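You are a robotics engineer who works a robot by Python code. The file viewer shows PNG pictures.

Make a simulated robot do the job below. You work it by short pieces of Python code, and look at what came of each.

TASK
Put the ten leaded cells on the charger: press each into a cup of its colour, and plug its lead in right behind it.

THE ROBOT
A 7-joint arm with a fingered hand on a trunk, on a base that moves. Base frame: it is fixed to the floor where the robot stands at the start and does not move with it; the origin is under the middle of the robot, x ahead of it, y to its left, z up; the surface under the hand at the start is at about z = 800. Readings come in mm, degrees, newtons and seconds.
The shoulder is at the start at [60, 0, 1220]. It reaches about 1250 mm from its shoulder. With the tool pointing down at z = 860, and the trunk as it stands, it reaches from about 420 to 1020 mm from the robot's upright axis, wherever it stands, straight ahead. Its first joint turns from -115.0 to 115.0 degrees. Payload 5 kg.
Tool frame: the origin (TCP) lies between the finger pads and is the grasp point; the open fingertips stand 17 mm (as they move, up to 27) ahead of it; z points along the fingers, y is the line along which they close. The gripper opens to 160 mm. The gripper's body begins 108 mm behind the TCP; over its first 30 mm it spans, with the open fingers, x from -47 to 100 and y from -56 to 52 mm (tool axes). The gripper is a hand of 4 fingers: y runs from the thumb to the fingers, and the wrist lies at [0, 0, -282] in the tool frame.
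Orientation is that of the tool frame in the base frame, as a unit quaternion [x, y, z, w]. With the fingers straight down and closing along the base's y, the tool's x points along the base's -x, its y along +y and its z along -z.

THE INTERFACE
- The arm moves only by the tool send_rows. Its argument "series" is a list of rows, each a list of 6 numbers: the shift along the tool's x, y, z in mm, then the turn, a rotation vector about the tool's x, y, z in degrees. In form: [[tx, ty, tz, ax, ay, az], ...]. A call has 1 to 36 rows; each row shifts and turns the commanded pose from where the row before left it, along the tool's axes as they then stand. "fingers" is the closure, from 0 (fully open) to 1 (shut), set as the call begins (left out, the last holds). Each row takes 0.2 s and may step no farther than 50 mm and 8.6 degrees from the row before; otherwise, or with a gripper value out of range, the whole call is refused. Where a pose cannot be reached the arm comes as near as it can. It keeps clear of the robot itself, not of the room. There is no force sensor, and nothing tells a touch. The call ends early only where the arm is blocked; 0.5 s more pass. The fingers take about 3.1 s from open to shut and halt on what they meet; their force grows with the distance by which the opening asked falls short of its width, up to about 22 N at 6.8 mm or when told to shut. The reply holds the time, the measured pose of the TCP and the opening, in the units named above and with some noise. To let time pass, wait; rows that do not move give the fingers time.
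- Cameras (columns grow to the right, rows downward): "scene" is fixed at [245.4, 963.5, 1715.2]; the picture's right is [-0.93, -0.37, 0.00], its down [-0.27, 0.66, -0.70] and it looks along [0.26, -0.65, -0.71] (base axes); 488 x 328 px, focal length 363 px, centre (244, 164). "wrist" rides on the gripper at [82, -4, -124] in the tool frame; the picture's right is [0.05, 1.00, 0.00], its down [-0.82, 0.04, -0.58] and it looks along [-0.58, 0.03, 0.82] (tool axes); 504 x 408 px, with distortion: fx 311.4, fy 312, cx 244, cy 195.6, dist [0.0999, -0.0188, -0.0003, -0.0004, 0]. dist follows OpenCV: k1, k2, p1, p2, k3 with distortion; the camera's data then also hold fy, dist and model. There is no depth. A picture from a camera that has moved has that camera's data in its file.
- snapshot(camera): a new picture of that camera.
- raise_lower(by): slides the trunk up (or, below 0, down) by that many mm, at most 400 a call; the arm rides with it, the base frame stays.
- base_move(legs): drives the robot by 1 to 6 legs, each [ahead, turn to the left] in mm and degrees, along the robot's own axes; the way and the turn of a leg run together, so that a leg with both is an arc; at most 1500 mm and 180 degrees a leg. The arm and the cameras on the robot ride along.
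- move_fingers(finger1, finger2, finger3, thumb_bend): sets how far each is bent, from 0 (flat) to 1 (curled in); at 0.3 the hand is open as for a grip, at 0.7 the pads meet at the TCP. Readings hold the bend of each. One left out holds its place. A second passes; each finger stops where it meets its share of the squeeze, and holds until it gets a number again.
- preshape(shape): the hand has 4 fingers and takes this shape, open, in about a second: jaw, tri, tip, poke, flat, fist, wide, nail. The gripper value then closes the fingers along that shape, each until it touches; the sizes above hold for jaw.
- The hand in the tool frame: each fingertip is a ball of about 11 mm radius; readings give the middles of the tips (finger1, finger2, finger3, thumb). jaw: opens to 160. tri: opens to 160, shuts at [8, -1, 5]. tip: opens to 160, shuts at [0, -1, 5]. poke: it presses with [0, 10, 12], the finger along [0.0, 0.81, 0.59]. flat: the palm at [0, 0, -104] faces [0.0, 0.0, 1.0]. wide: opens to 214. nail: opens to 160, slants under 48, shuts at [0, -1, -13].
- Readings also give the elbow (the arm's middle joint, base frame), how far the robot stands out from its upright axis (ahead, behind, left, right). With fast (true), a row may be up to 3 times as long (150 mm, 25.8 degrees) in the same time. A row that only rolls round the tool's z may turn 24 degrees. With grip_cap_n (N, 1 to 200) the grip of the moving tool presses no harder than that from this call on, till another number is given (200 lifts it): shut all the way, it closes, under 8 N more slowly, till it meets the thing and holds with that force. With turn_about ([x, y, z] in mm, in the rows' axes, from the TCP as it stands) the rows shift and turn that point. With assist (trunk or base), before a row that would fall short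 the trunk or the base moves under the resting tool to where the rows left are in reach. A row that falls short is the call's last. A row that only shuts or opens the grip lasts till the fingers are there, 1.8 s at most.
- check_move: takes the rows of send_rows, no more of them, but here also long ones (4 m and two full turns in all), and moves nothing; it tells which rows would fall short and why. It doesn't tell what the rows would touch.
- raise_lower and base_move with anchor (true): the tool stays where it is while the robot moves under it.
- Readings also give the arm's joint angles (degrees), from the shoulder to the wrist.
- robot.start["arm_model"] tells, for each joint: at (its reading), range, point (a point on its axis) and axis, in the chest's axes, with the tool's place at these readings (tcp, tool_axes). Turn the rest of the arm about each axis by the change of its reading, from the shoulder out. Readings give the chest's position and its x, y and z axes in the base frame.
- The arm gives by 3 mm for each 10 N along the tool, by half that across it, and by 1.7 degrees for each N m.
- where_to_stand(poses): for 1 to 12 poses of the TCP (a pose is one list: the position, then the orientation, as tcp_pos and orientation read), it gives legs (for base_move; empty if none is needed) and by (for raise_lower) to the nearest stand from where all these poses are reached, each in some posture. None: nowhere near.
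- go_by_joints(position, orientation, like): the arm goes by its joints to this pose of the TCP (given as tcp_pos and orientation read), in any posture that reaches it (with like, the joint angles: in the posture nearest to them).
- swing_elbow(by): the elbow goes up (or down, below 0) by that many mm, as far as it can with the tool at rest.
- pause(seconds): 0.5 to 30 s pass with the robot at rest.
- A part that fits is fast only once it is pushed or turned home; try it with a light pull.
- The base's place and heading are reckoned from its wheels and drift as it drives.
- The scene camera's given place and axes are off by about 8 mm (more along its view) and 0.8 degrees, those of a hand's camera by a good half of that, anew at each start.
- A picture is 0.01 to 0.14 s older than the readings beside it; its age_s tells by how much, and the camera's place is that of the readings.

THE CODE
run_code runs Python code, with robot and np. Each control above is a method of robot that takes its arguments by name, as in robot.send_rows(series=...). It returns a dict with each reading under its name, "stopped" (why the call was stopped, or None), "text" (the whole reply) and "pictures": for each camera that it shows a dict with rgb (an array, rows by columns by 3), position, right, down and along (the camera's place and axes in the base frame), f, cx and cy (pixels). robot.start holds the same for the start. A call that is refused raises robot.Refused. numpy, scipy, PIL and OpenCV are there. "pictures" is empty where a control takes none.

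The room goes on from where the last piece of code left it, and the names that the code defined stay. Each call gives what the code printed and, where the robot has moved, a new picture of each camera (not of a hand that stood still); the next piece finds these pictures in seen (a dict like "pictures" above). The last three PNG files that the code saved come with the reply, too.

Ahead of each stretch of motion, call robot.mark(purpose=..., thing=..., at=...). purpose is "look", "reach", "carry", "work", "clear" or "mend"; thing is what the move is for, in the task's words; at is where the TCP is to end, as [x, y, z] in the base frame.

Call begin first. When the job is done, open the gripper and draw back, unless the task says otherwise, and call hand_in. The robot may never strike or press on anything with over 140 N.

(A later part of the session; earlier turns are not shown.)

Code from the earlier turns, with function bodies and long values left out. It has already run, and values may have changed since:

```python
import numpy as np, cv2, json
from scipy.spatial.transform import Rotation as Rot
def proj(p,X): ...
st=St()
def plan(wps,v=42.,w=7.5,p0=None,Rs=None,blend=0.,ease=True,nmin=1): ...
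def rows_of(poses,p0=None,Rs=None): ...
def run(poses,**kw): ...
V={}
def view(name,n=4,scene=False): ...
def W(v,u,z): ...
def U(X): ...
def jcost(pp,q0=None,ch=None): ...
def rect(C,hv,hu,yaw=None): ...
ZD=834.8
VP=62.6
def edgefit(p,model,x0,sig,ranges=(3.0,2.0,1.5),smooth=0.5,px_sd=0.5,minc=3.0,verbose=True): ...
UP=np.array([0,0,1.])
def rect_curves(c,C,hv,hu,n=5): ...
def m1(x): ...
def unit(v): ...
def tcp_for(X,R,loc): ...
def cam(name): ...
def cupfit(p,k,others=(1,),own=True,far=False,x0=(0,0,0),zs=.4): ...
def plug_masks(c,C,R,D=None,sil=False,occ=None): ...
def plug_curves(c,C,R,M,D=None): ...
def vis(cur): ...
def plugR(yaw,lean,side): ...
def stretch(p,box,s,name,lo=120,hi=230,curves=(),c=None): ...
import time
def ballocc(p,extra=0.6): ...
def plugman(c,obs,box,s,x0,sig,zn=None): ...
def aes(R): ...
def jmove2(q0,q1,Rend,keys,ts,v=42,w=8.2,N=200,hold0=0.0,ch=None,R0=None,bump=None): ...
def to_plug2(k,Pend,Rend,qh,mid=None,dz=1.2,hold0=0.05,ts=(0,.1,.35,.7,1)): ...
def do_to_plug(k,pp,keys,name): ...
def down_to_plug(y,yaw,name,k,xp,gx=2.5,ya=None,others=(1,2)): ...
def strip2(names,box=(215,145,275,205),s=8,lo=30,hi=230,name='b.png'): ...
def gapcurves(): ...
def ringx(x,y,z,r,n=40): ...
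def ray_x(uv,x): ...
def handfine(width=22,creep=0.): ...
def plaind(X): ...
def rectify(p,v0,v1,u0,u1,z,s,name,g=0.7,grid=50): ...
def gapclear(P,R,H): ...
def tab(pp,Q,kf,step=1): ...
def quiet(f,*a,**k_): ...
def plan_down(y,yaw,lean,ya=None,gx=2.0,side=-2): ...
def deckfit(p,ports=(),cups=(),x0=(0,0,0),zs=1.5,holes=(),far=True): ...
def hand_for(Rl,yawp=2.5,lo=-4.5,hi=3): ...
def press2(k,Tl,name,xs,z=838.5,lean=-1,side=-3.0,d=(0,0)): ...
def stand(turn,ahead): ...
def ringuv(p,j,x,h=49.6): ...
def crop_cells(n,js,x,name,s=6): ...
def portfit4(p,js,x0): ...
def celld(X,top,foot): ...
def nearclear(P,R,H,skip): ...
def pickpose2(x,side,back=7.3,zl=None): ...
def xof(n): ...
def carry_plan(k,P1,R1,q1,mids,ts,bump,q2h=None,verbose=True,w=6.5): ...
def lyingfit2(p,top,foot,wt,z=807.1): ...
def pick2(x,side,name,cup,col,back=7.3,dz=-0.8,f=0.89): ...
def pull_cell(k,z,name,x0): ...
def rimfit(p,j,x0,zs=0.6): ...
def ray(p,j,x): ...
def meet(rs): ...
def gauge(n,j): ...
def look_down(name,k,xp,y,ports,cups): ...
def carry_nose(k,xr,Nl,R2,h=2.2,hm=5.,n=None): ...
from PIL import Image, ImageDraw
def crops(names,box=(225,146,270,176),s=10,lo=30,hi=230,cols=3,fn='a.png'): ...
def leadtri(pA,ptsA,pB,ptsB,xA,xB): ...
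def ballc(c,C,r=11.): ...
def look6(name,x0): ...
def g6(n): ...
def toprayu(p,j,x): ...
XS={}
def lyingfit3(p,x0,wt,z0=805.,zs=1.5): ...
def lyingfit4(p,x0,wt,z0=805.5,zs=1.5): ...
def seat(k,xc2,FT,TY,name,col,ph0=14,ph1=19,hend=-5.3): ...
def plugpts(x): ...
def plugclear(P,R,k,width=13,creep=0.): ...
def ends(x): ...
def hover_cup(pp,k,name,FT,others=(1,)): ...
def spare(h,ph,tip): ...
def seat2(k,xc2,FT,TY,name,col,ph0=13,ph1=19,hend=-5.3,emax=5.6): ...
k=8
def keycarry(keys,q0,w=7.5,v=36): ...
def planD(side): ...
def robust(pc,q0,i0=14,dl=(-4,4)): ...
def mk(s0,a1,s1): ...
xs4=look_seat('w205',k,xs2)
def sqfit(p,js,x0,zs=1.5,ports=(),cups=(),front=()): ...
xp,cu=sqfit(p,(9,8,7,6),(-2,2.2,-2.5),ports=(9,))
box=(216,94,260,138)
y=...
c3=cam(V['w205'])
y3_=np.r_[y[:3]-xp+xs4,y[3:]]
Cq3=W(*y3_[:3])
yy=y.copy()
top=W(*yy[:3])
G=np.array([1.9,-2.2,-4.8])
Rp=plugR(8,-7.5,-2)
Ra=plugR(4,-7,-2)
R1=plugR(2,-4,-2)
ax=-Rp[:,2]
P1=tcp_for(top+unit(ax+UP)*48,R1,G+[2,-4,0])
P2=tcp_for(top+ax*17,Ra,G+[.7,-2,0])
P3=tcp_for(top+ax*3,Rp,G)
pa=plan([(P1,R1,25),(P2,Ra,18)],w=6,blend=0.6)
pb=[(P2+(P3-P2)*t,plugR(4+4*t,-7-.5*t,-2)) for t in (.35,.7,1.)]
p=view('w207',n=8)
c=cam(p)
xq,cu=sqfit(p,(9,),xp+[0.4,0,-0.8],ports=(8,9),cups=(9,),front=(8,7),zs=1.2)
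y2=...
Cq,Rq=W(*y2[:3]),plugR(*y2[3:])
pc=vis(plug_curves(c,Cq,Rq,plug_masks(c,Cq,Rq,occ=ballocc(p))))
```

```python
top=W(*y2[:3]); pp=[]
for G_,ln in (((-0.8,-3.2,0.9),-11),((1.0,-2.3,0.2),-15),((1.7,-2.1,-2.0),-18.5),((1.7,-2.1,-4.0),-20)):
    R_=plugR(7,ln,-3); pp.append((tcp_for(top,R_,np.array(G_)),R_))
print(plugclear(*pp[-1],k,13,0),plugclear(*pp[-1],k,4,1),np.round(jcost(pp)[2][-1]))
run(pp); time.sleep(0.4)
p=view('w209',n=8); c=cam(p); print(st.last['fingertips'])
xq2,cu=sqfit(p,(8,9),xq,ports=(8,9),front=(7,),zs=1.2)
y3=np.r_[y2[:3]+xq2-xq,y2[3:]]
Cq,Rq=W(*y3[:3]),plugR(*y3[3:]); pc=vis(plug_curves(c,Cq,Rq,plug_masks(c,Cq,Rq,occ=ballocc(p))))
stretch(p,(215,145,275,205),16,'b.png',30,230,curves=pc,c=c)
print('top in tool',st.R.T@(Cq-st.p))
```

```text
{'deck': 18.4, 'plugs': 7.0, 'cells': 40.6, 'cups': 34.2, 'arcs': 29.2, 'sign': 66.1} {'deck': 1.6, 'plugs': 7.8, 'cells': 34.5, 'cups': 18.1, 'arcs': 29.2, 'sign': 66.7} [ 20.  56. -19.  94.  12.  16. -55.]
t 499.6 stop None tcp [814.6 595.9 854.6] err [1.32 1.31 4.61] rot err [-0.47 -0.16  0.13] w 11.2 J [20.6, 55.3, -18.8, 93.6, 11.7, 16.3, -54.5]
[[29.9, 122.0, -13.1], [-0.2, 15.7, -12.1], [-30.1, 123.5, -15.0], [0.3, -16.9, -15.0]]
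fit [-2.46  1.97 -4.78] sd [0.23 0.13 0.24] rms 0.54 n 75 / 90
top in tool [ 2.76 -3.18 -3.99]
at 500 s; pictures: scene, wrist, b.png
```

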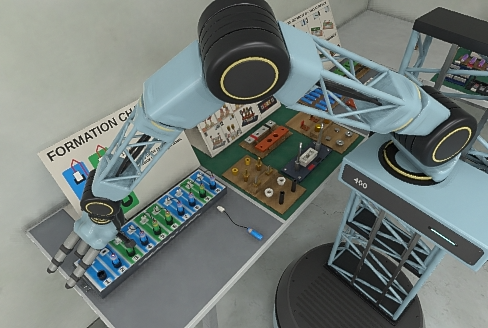

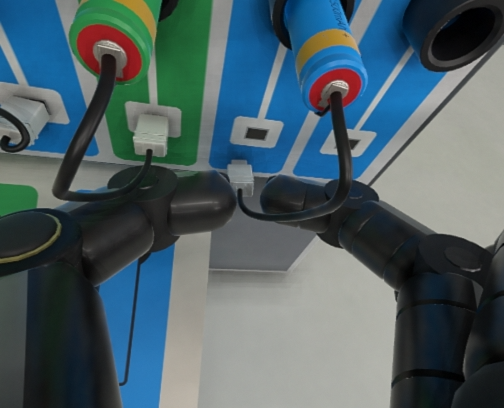

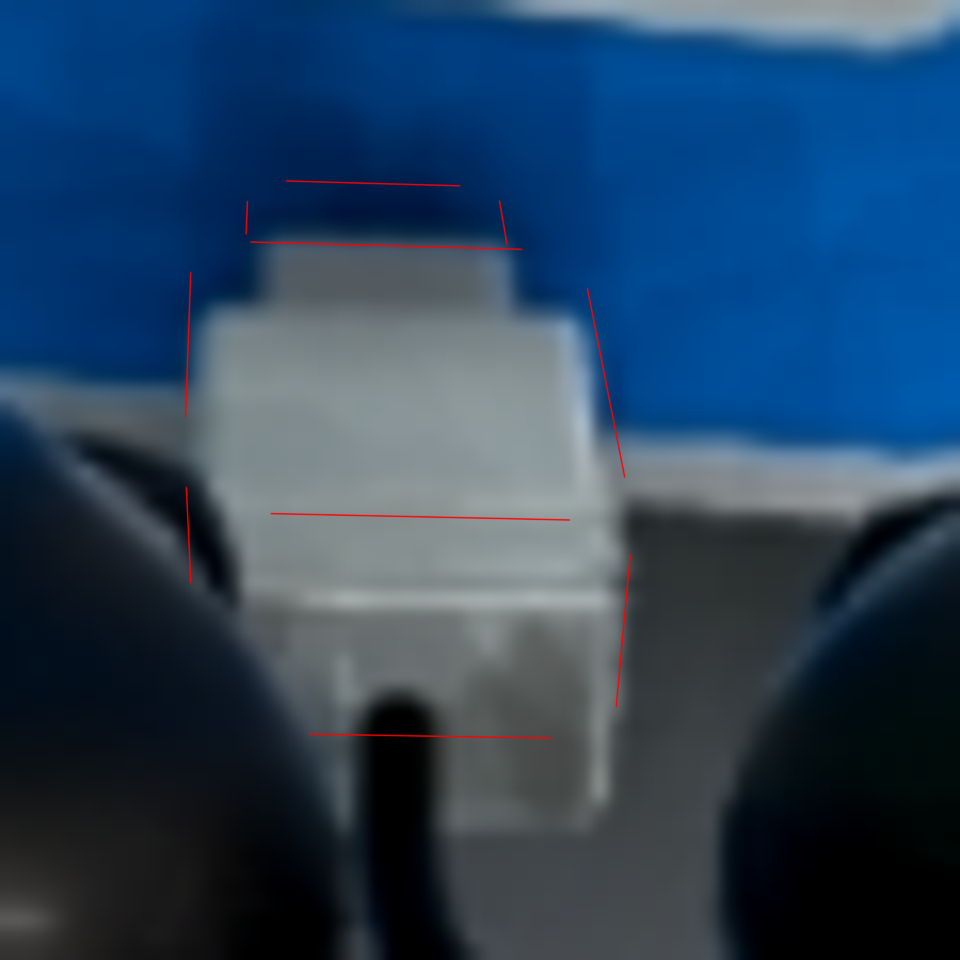

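```python
y3=plugman(c,{'noseL':(266,236),'noseR':(512,243),'shL':(203,310),'shR':(583,317),'tfR':(622,608),'tf':(None,606),'tbR':(598,828),'lead':(398,718)},(215,145),16,y3+[2,0,0,0,2,0],[4,4,3,8,10,6],zn=(ZD+xq2[2],0.5))
Cq,Rq=W(*y3[:3]),plugR(*y3[3:]); pc=vis(plug_curves(c,Cq,Rq,plug_masks(c,Cq,Rq,occ=ballocc(p))))
stretch(p,(215,145,275,205),16,'b.png',10,200,curves=pc,c=c)
print('top in tool',st.R.T@(Cq-st.p),np.degrees(Rot.from_matrix(st.R.T@Rq).as_rotvec()),'nose',U(plugpts(y3)['nc'])-xq2-[VP,46*k,ZD],'top',y3[:3]-xq2-[VP,46*k,ZD])
crops(['w191','w192','w207','w209'],box=(215,150,280,205),s=8,cols=2,lo=0,hi=160)
```

```text
[ 73.96 364.22 853.28   7.41 -20.29  -1.46] [-0.2  0.1 -0.1  0.2 -0.2 -0.4  0.4  0.3 -0.8  1.   0.4  0.3 -1.1  0.5 -0.6  0.3  0.3  0.1  0.2  0.1  0.  -0.3]
top in tool [-0.57 -3.34 -3.47] [ 1.4  -0.28 -0.39] nose [21.88 -4.09  1.04] top [13.81 -5.74 23.26]
at 500 s; pictures: b.png, a.png
```

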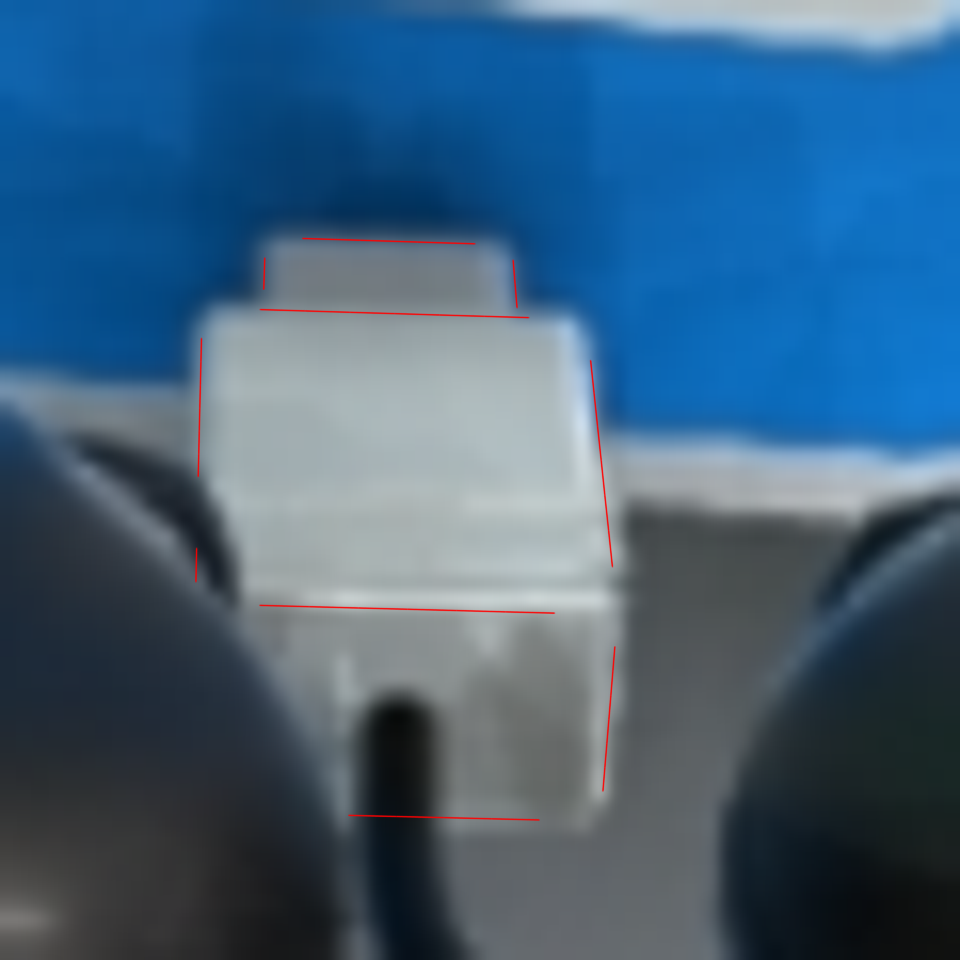

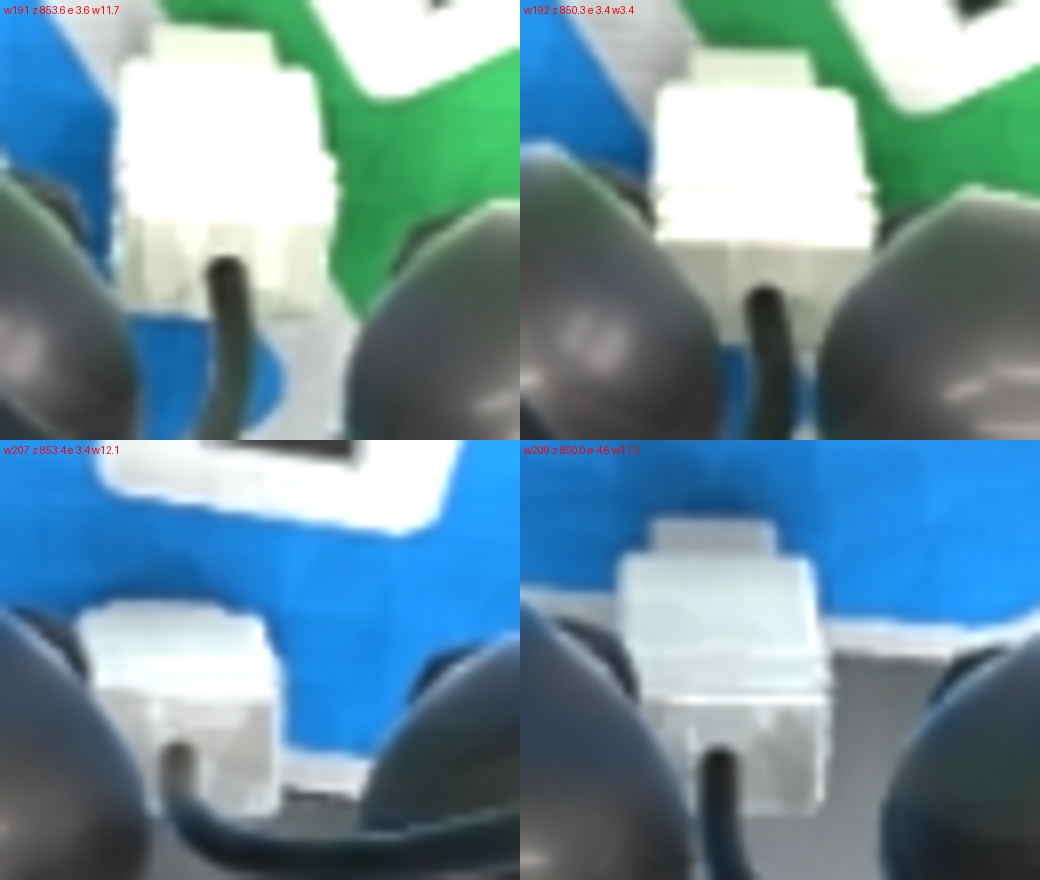

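```python
robot.mark(purpose='mend',thing='plug of the cell in cup 2, nudged by the thumb nail',at=[float(x) for x in st.p])
P1=st.p+st.R@np.array([0,-0.3,-1.6]); P2=st.p+st.R@np.array([-1.2,-1.2,-1.6])
run([(P1,st.R),(P1,st.R),(P2,st.R)],fingers=0.895); time.sleep(0.4)
p=view('w210',n=8); c=cam(p); print(st.last['fingertips'])
xq3,cu=sqfit(p,(8,9),xq2,ports=(8,9),front=(7,),zs=1.2)
y4=np.r_[y3[:3]+xq3-xq2,y3[3:]]
Cq,Rq=W(*y4[:3]),plugR(*y4[3:]); pc=vis(plug_curves(c,Cq,Rq,plug_masks(c,Cq,Rq,occ=ballocc(p))))
stretch(p,(215,145,275,205),16,'b.png',10,200,curves=pc,c=c)
print('top in tool',st.R.T@(Cq-st.p))
```

```text
t 500.8 stop None tcp [814.9 593.8 854.5] err [1.27 0.59 2.65] rot err [-0.38 -0.17 -0.  ] w 17.3 J [20.7, 55.2, -18.8, 93.7, 11.5, 16.3, -54.6]
[[29.9, 122.0, -13.1], [0.3, 18.3, -11.4], [-30.1, 123.5, -15.0], [0.3, -24.4, -12.0]]
fit [-2.64  2.31 -2.53] sd [0.25 0.14 0.26] rms 0.51 n 72 / 90
top in tool [-0.01 -1.66 -4.01]
at 501 s; pictures: scene, wrist, b.png
```

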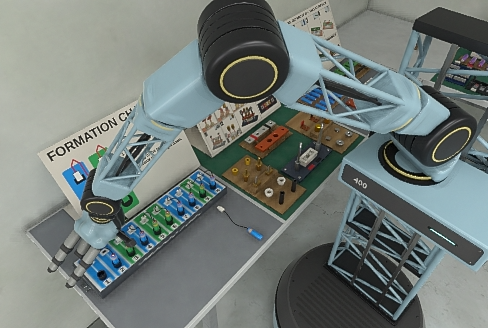

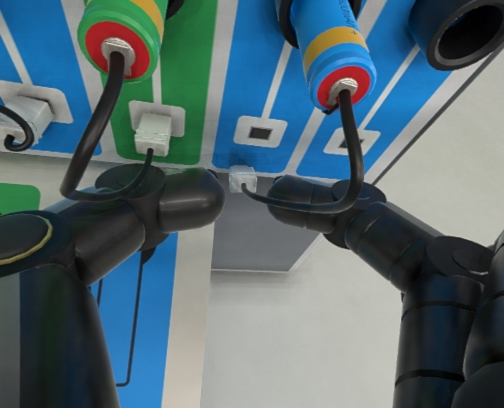

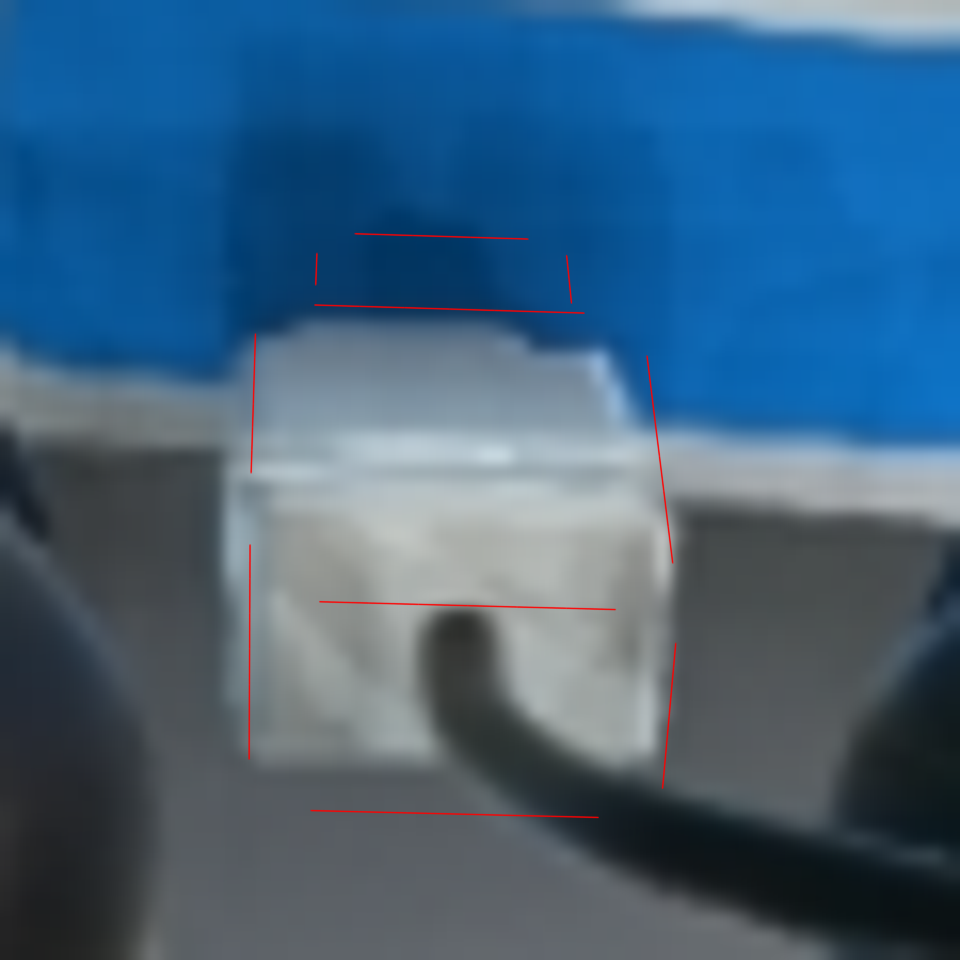

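```python
y4=plugman(c,{'noseL':(298,318),'noseR':(522,330),'shL':(240,340),'shR':(606,352),'tfL':(245,498),'tfR':(668,515),'tbL':(248,760),'tbR':(655,772),'lead':(457,636)},(215,145),16,y4+[-2,0,-2,0,-15,0],[4,4,3,8,10,6],zn=(ZD+xq3[2],0.5))
Cq,Rq=W(*y4[:3]),plugR(*y4[3:]); pc=vis(plug_curves(c,Cq,Rq,plug_masks(c,Cq,Rq,occ=ballocc(p))))
stretch(p,(215,145,275,205),16,'b.png',10,200,curves=pc,c=c)
print('top in tool',st.R.T@(Cq-st.p),np.degrees(Rot.from_matrix(st.R.T@Rq).as_rotvec()),'nose',U(plugpts(y4)['nc'])-xq3-[VP,46*k,ZD],'top',y4[:3]-xq3-[VP,46*k,ZD])
for ln in (-24,-28,-32,-36):
    R_=plugR(7,ln,-3); P_=tcp_for(Cq,R_,np.array([1.7,-1.8,-4.3])); print(ln,plugclear(P_,R_,k,17,0),plugclear(P_,R_,k,4,1),np.round(jcost(plan([(P_,R_)],v=3,w=4))[2][-1]))
stretch(p,(0,60,300,330),4,'a.png',0,160)
```

```text
[ 72.87 364.29 853.55   6.36 -33.86  -0.52] [-1.4  0.3  1.4 -0.4 -0.8  0.4  1.   0.4  1.   2.   0.3  1.2 -0.9 -1.9 -0.2 -2.2 -0.3  0.   0.4  0.3 -0.1  0.  -0.1  0.1  0.2]
top in tool [ 1.54 -1.91 -2.48] [  2.75 -13.87   0.14] nose [26.   -4.34  1.6 ] top [12.91 -6.02 21.28]
-24 {'deck': 18.4, 'plugs': 6.5, 'cells': 36.3, 'cups': 31.0, 'arcs': 24.7, 'sign': 65.0} {'deck': -0.1, 'plugs': 7.7, 'cells': 30.6, 'cups': 16.2, 'arcs': 24.7, 'sign': 66.0} [ 17.  56. -22.  96.  11.  12. -52.]
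-28 {'deck': 18.2, 'plugs': 5.9, 'cells': 32.6, 'cups': 28.0, 'arcs': 19.4, 'sign': 65.4} {'deck': -1.0, 'plugs': 7.0, 'cells': 27.6, 'cups': 14.1, 'arcs': 19.4, 'sign': 66.4} [ 13.  57. -26.  98.  12.   8. -50.]
-32 {'deck': 18.0, 'plugs': 5.2, 'cells': 28.6, 'cups': 25.1, 'arcs': 14.1, 'sign': 65.8} {'deck': -1.6, 'plugs': 6.3, 'cells': 24.4, 'cups': 11.6, 'arcs': 14.1, 'sign': 66.8} [ 10.  58. -29.  99.  13.   4. -48.]
-36 {'deck': 17.8, 'plugs': 4.6, 'cells': 23.9, 'cups': 21.9, 'arcs': 9.9, 'sign': 66.2} {'deck': -2.2, 'plugs': 5.6, 'cells': 20.8, 'cups': 8.8, 'arcs': 9.9, 'sign': 67.2} [  6.  60. -33. 101.  14.   0. -46.]
at 501 s; pictures: b.png, a.png
```

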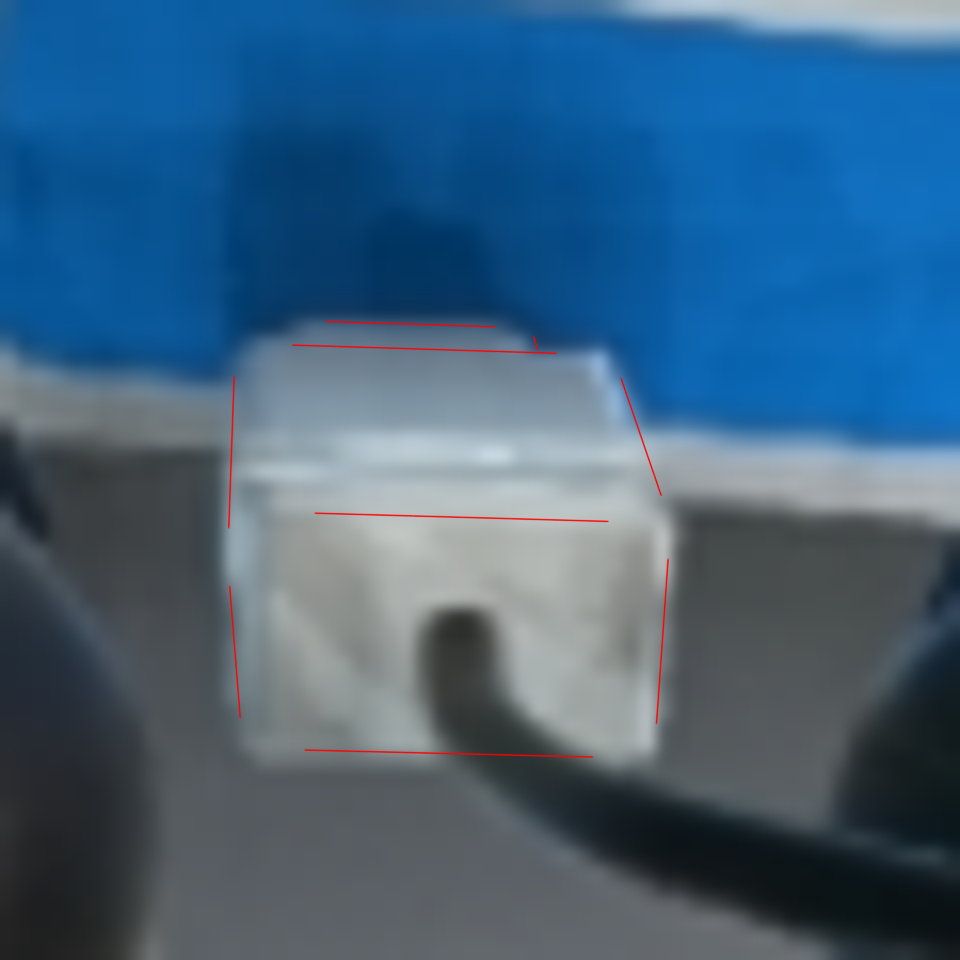

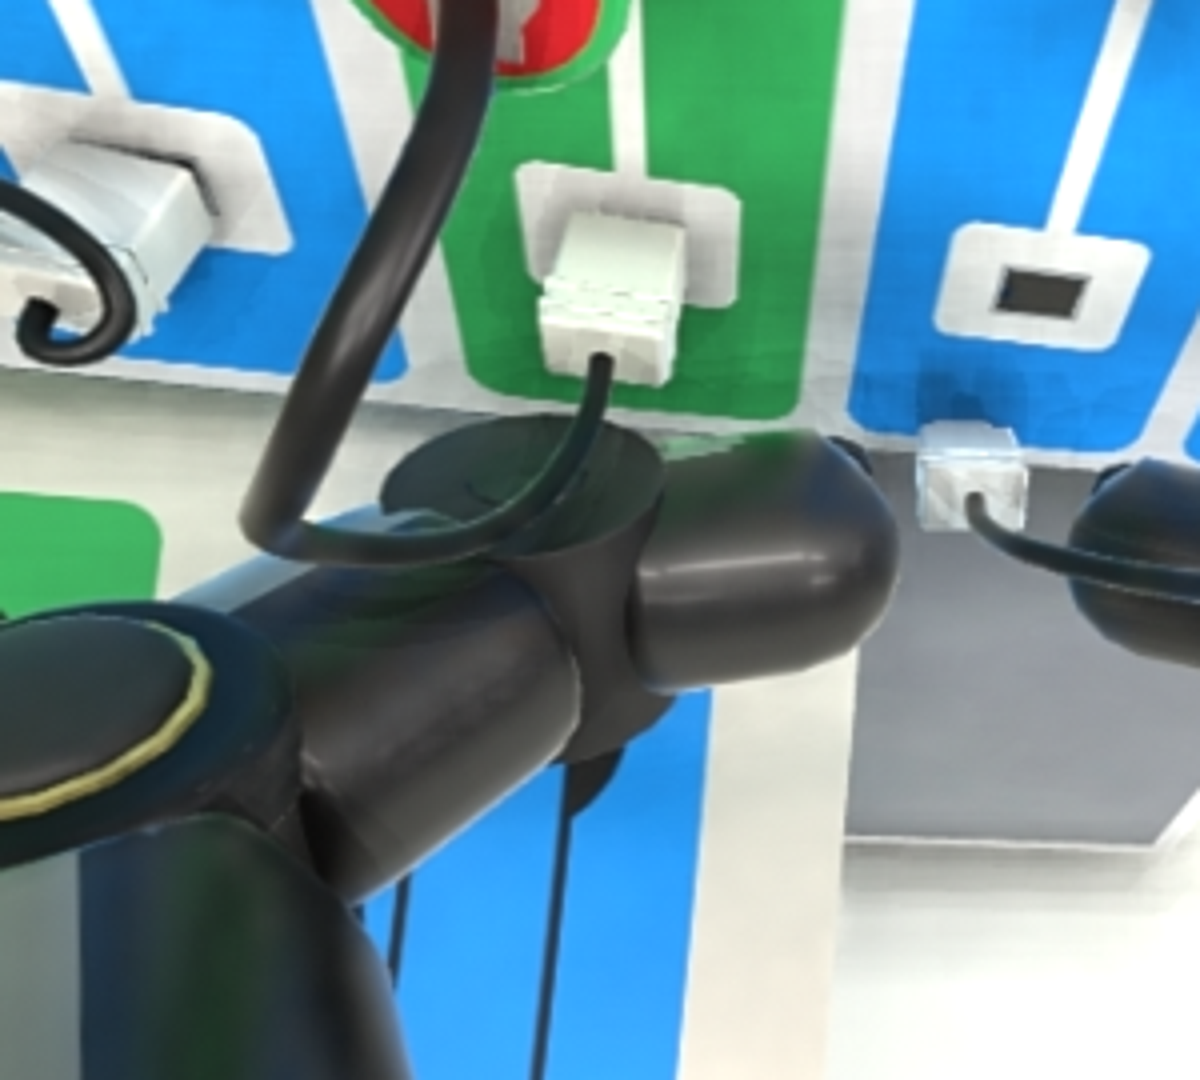

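```python
def plugcrops(items,fn='a.png',s=9,half=21,cols=4,lo=40,hi=230):
    ims=[]
    for n,j,x in items:
        p=V[n]; c=cam(p); uv=proj(c,W(*(np.array(x)+[VP,46*j,ZD+4]))); b=(int(uv[0])-half,int(uv[1])-half,int(uv[0])+half,int(uv[1])+half)
        a=np.clip((np.asarray(p['rgb'],float)-lo)/(hi-lo),0,1)*255
        im=Image.fromarray(a.astype(np.uint8)).crop(b).resize((2*half*s,2*half*s),Image.BICUBIC)
        ImageDraw.Draw(im).text((4,4),'%s plug %d'%(n,10-j),fill=(255,0,0)); ims.append(im)
    w,h=ims[0].size; rows=(len(ims)+cols-1)//cols; out=Image.new('RGB',(w*cols,h*rows))
    for i,im in enumerate(ims): out.paste(im,(i%cols*w,i//cols*h))
    out.save(fn)
x_=[-2,2.5,-3.5]
plugcrops([(n,6,x_) for n in ('w182','w185','w189','w190','w193','w198','w201','w205','w206','w207','w209','w210')],'a.png')
plugcrops([(n,7,x_) for n in ('w198','w201','w205','w206','w207','w209','w210')]+[('w205',5,x_),('w193',5,x_),('w198',5,x_),('w177',4,x_),('w182',4,x_)],'b.png')
```

```text
at 501 s; pictures: a.png, b.png
```

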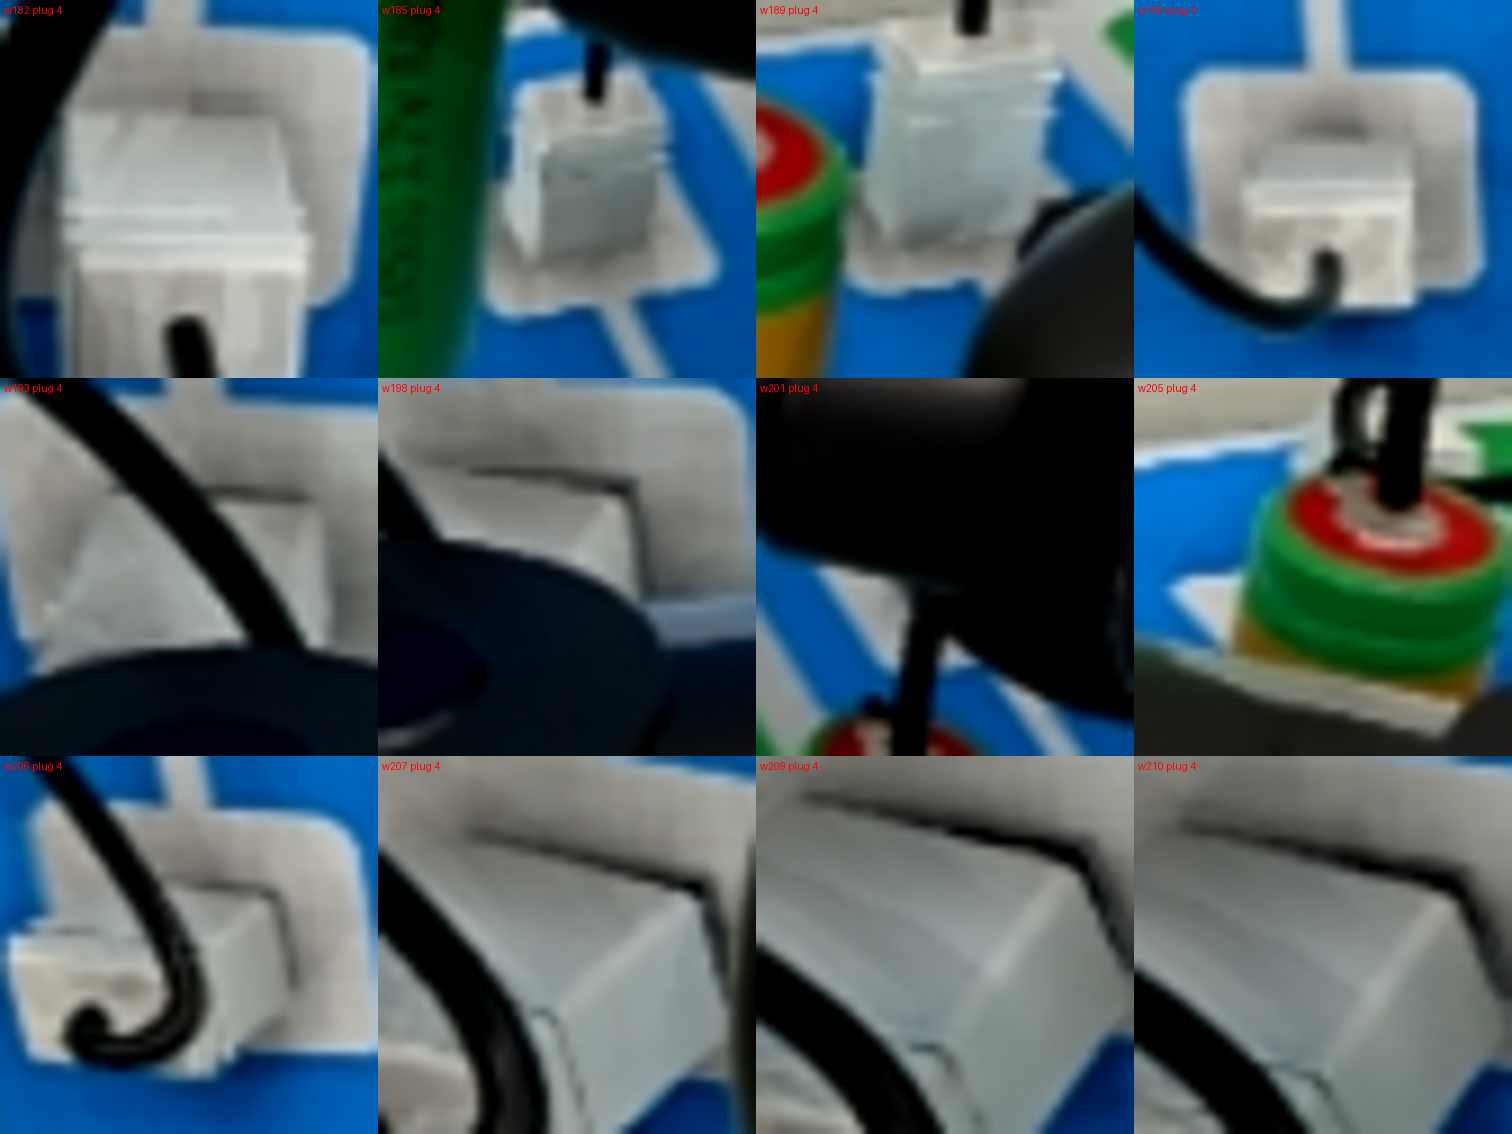

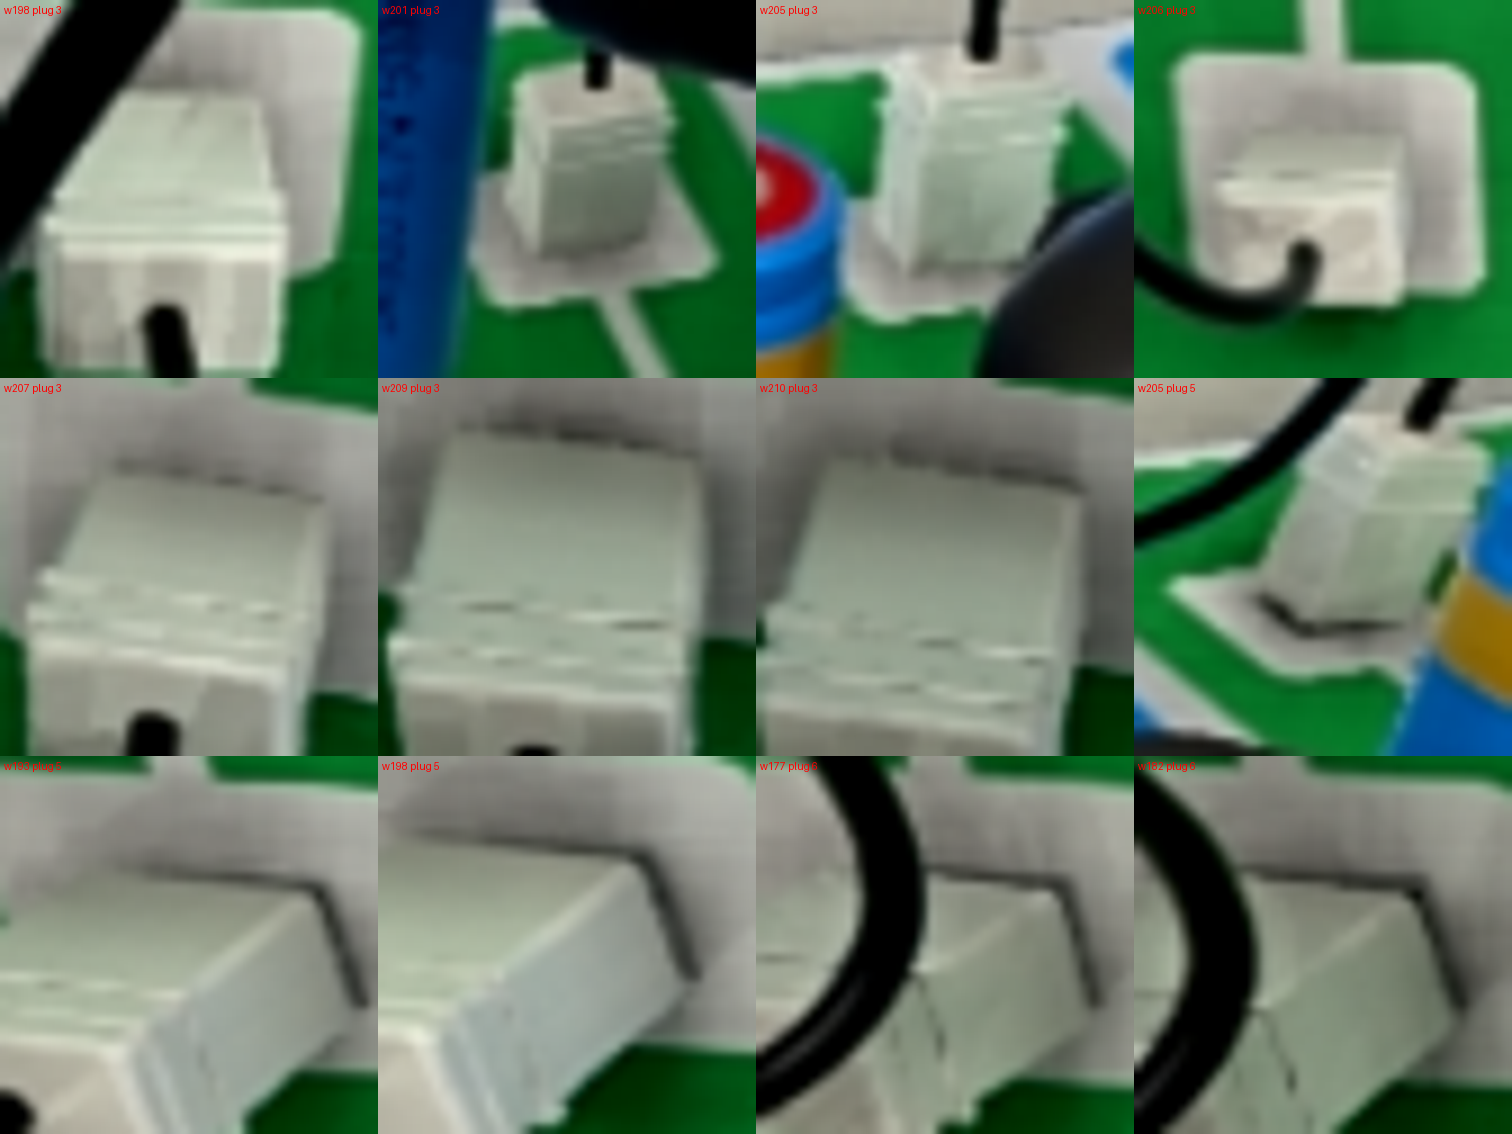

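```python
def locsq(p,j,x0,zs=0.05,sides=(0,1,2,3)):
    c=cam(p)
    def m(x):
        L=rect_curves(c,W(*(x+[VP,46*j,ZD])),8.6,11.3); return [L[i] for i in sides]
    return edgefit(p,m,x0,[2,2,zs],ranges=(3,2,1.3),verbose=False)
def modelcrops(items,fn='a.png',s=11,half=22,cols=3,lo=40,hi=240,top=17.6):
    ims=[]
    for n,j,x,loc in items:
        p=V[n]; c=cam(p); x=locsq(p,j,np.array(x,float)) if loc else np.array(x,float)
        uv=proj(c,W(*(x+[VP,46*j,ZD+8]))); b=(int(uv[0])-half,int(uv[1])-half,int(uv[0])+half,int(uv[1])+half)
        a=np.clip((np.asarray(p['rgb'],float)-lo)/(hi-lo),0,1)*255
        im=Image.fromarray(a.astype(np.uint8)).crop(b).resize((2*half*s,2*half*s),Image.BICUBIC); d=ImageDraw.Draw(im)
        def dr(X,col):
            q=(proj(c,np.asarray(X))-b[:2]+.5)*s-.5; d.line([tuple(t) for t in q],fill=col)
        C=x+[VP,46*j+.2,ZD]
        dr(rect(W(*(C+[0,0,top])),3.6,6),(255,0,0)); dr(rect(W(*(C+[0,0,top-17])),3.6,6),(255,160,0)); dr(rect(W(*(x+[VP,46*j,ZD])),8.6,11.3),(255,0,255))
        q=(proj(c,W(*(C+[0,0,top])))-b[:2]+.5)*s-.5; d.ellipse([q[0]-2,q[1]-2,q[0]+2,q[1]+2],fill=(255,0,0))
        d.text((4,4),'%s plug %d %s box %s'%(n,10-j,np.round(x,1),b[:2]),fill=(255,0,0)); ims.append(im)
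    w,h=ims[0].size; rows=(len(ims)+cols-1)//cols; out=Image.new('RGB',(w*cols,h*rows))
    for i,im in enumerate(ims): out.paste(im,(i%cols*w,i//cols*h))
    out.save(fn)
x190=np.array([-2.01,2.05,-2.06]); x206=np.array([-2.65,2.44,-2.97])
modelcrops([('w190',6,x190,1),('w206',6,x206,1),('w210',6,xq3,1),('w190',5,x190,1),('w206',7,x206,1),('w210',7,xq3,1),('w174',5,[-2.18,3.41,-1.77],1),('w174',4,[-2.18,3.41,-1.77],1),('w190',4,x190,1)],'a.png')
```

```text
at 501 s; pictures: a.png
```

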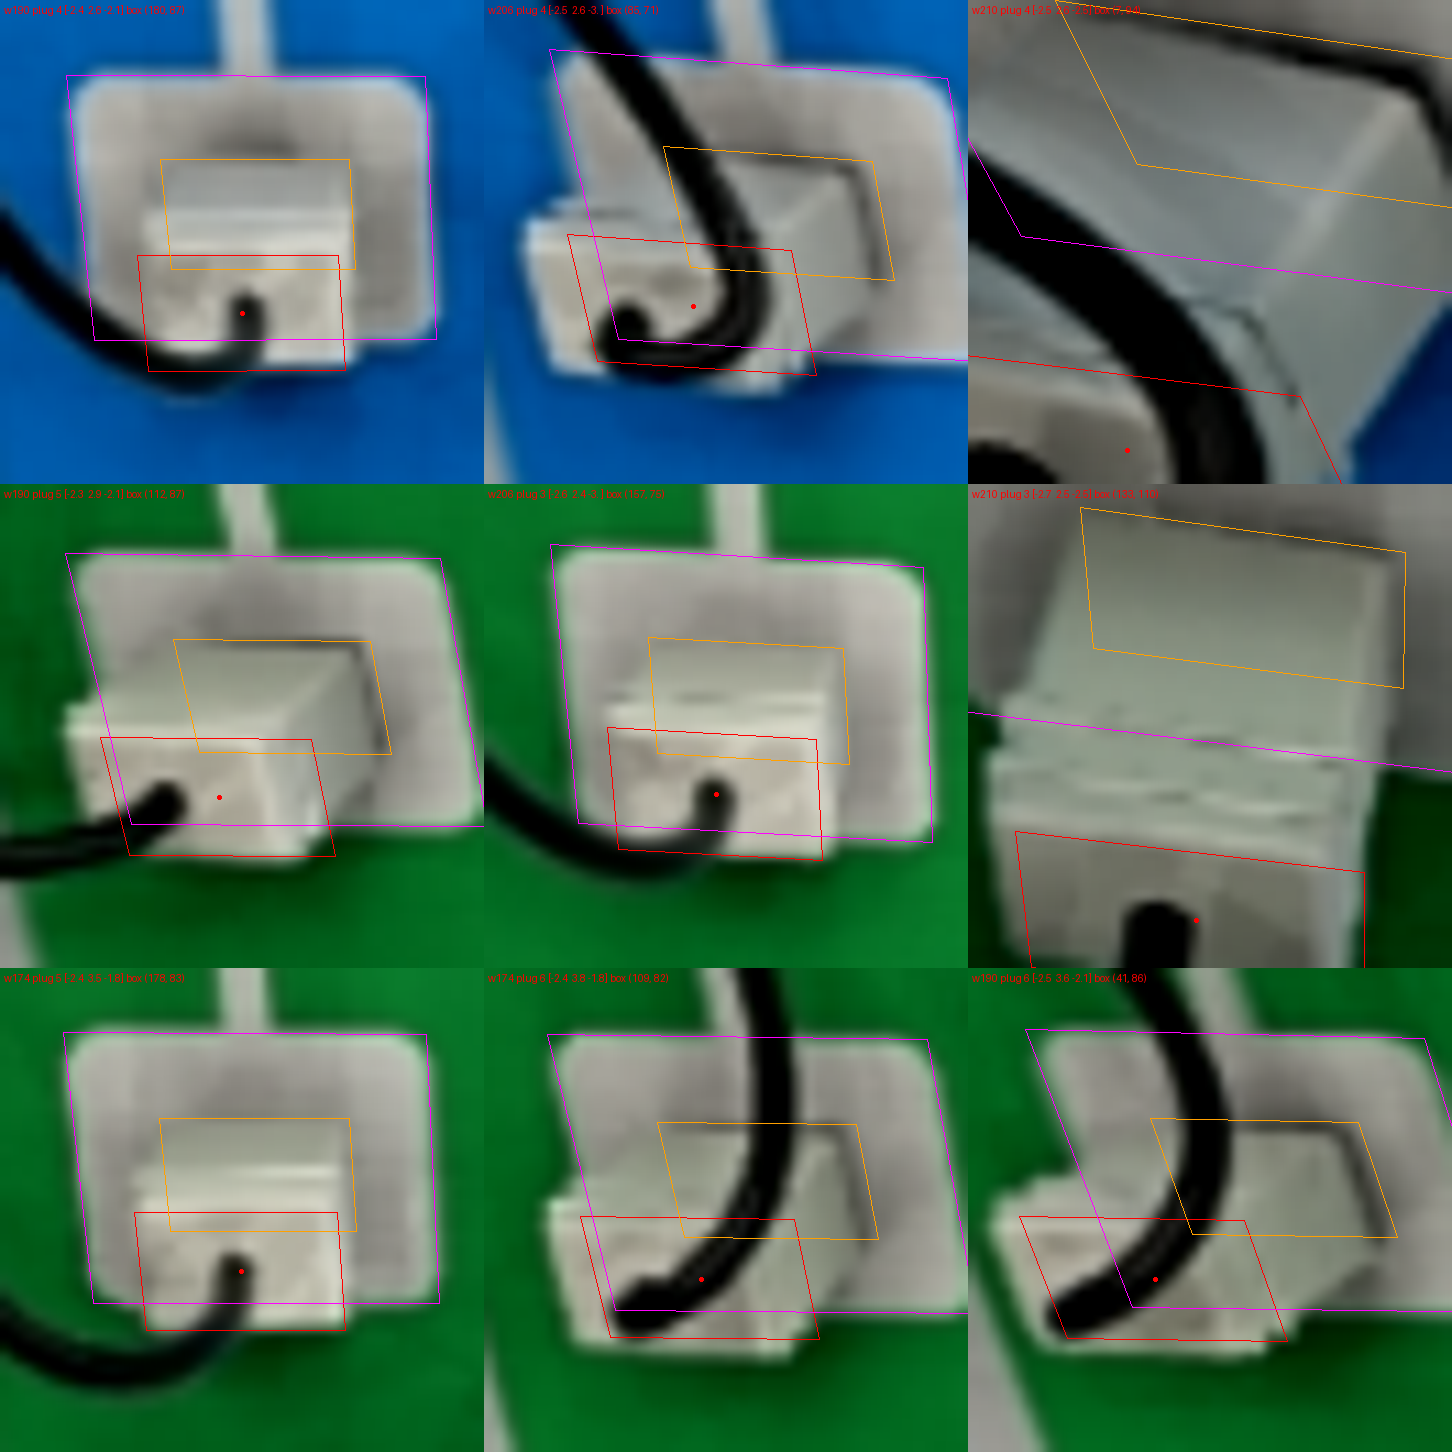

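```python
def sidex(n,kk,z0=-3):
    return quiet(cupfit,V[n],kk,others=(),zs=1.0,x0=np.array([-0.8,2.5,z0]))[0]
x173=xs4_173=sidex('w173',6); x189=sidex('w189',7,-3.5); x205=sidex('w205',8,-3.8); x149=sidex('w149',5,-2.3)
modelcrops([('w173',5,x173,0),('w205',5,x205,0),('w189',5,x189,0),('w149',4,x149,0),('w173',4,x173,0),('w189',4,x189,0),('w189',6,x189,0),('w205',7,x205,0),('w173',3,x173,0)],'a.png')
x159=XS['w159']; x160=XS['w160']; x164=XS['w164']
modelcrops([('w159',5,x159,1),('w159',3,x159,1),('w159',2,x159,1),('w159',1,x159,1),('w164',3,x164,1),('w164',2,x164,1),('w164',1,x164,1),('w159',0,x159,0),('w174',3,[-2.18,3.41,-1.77],0)],'b.png',s=12,half=19)
```

```text
at 501 s; pictures: a.png, b.png
```

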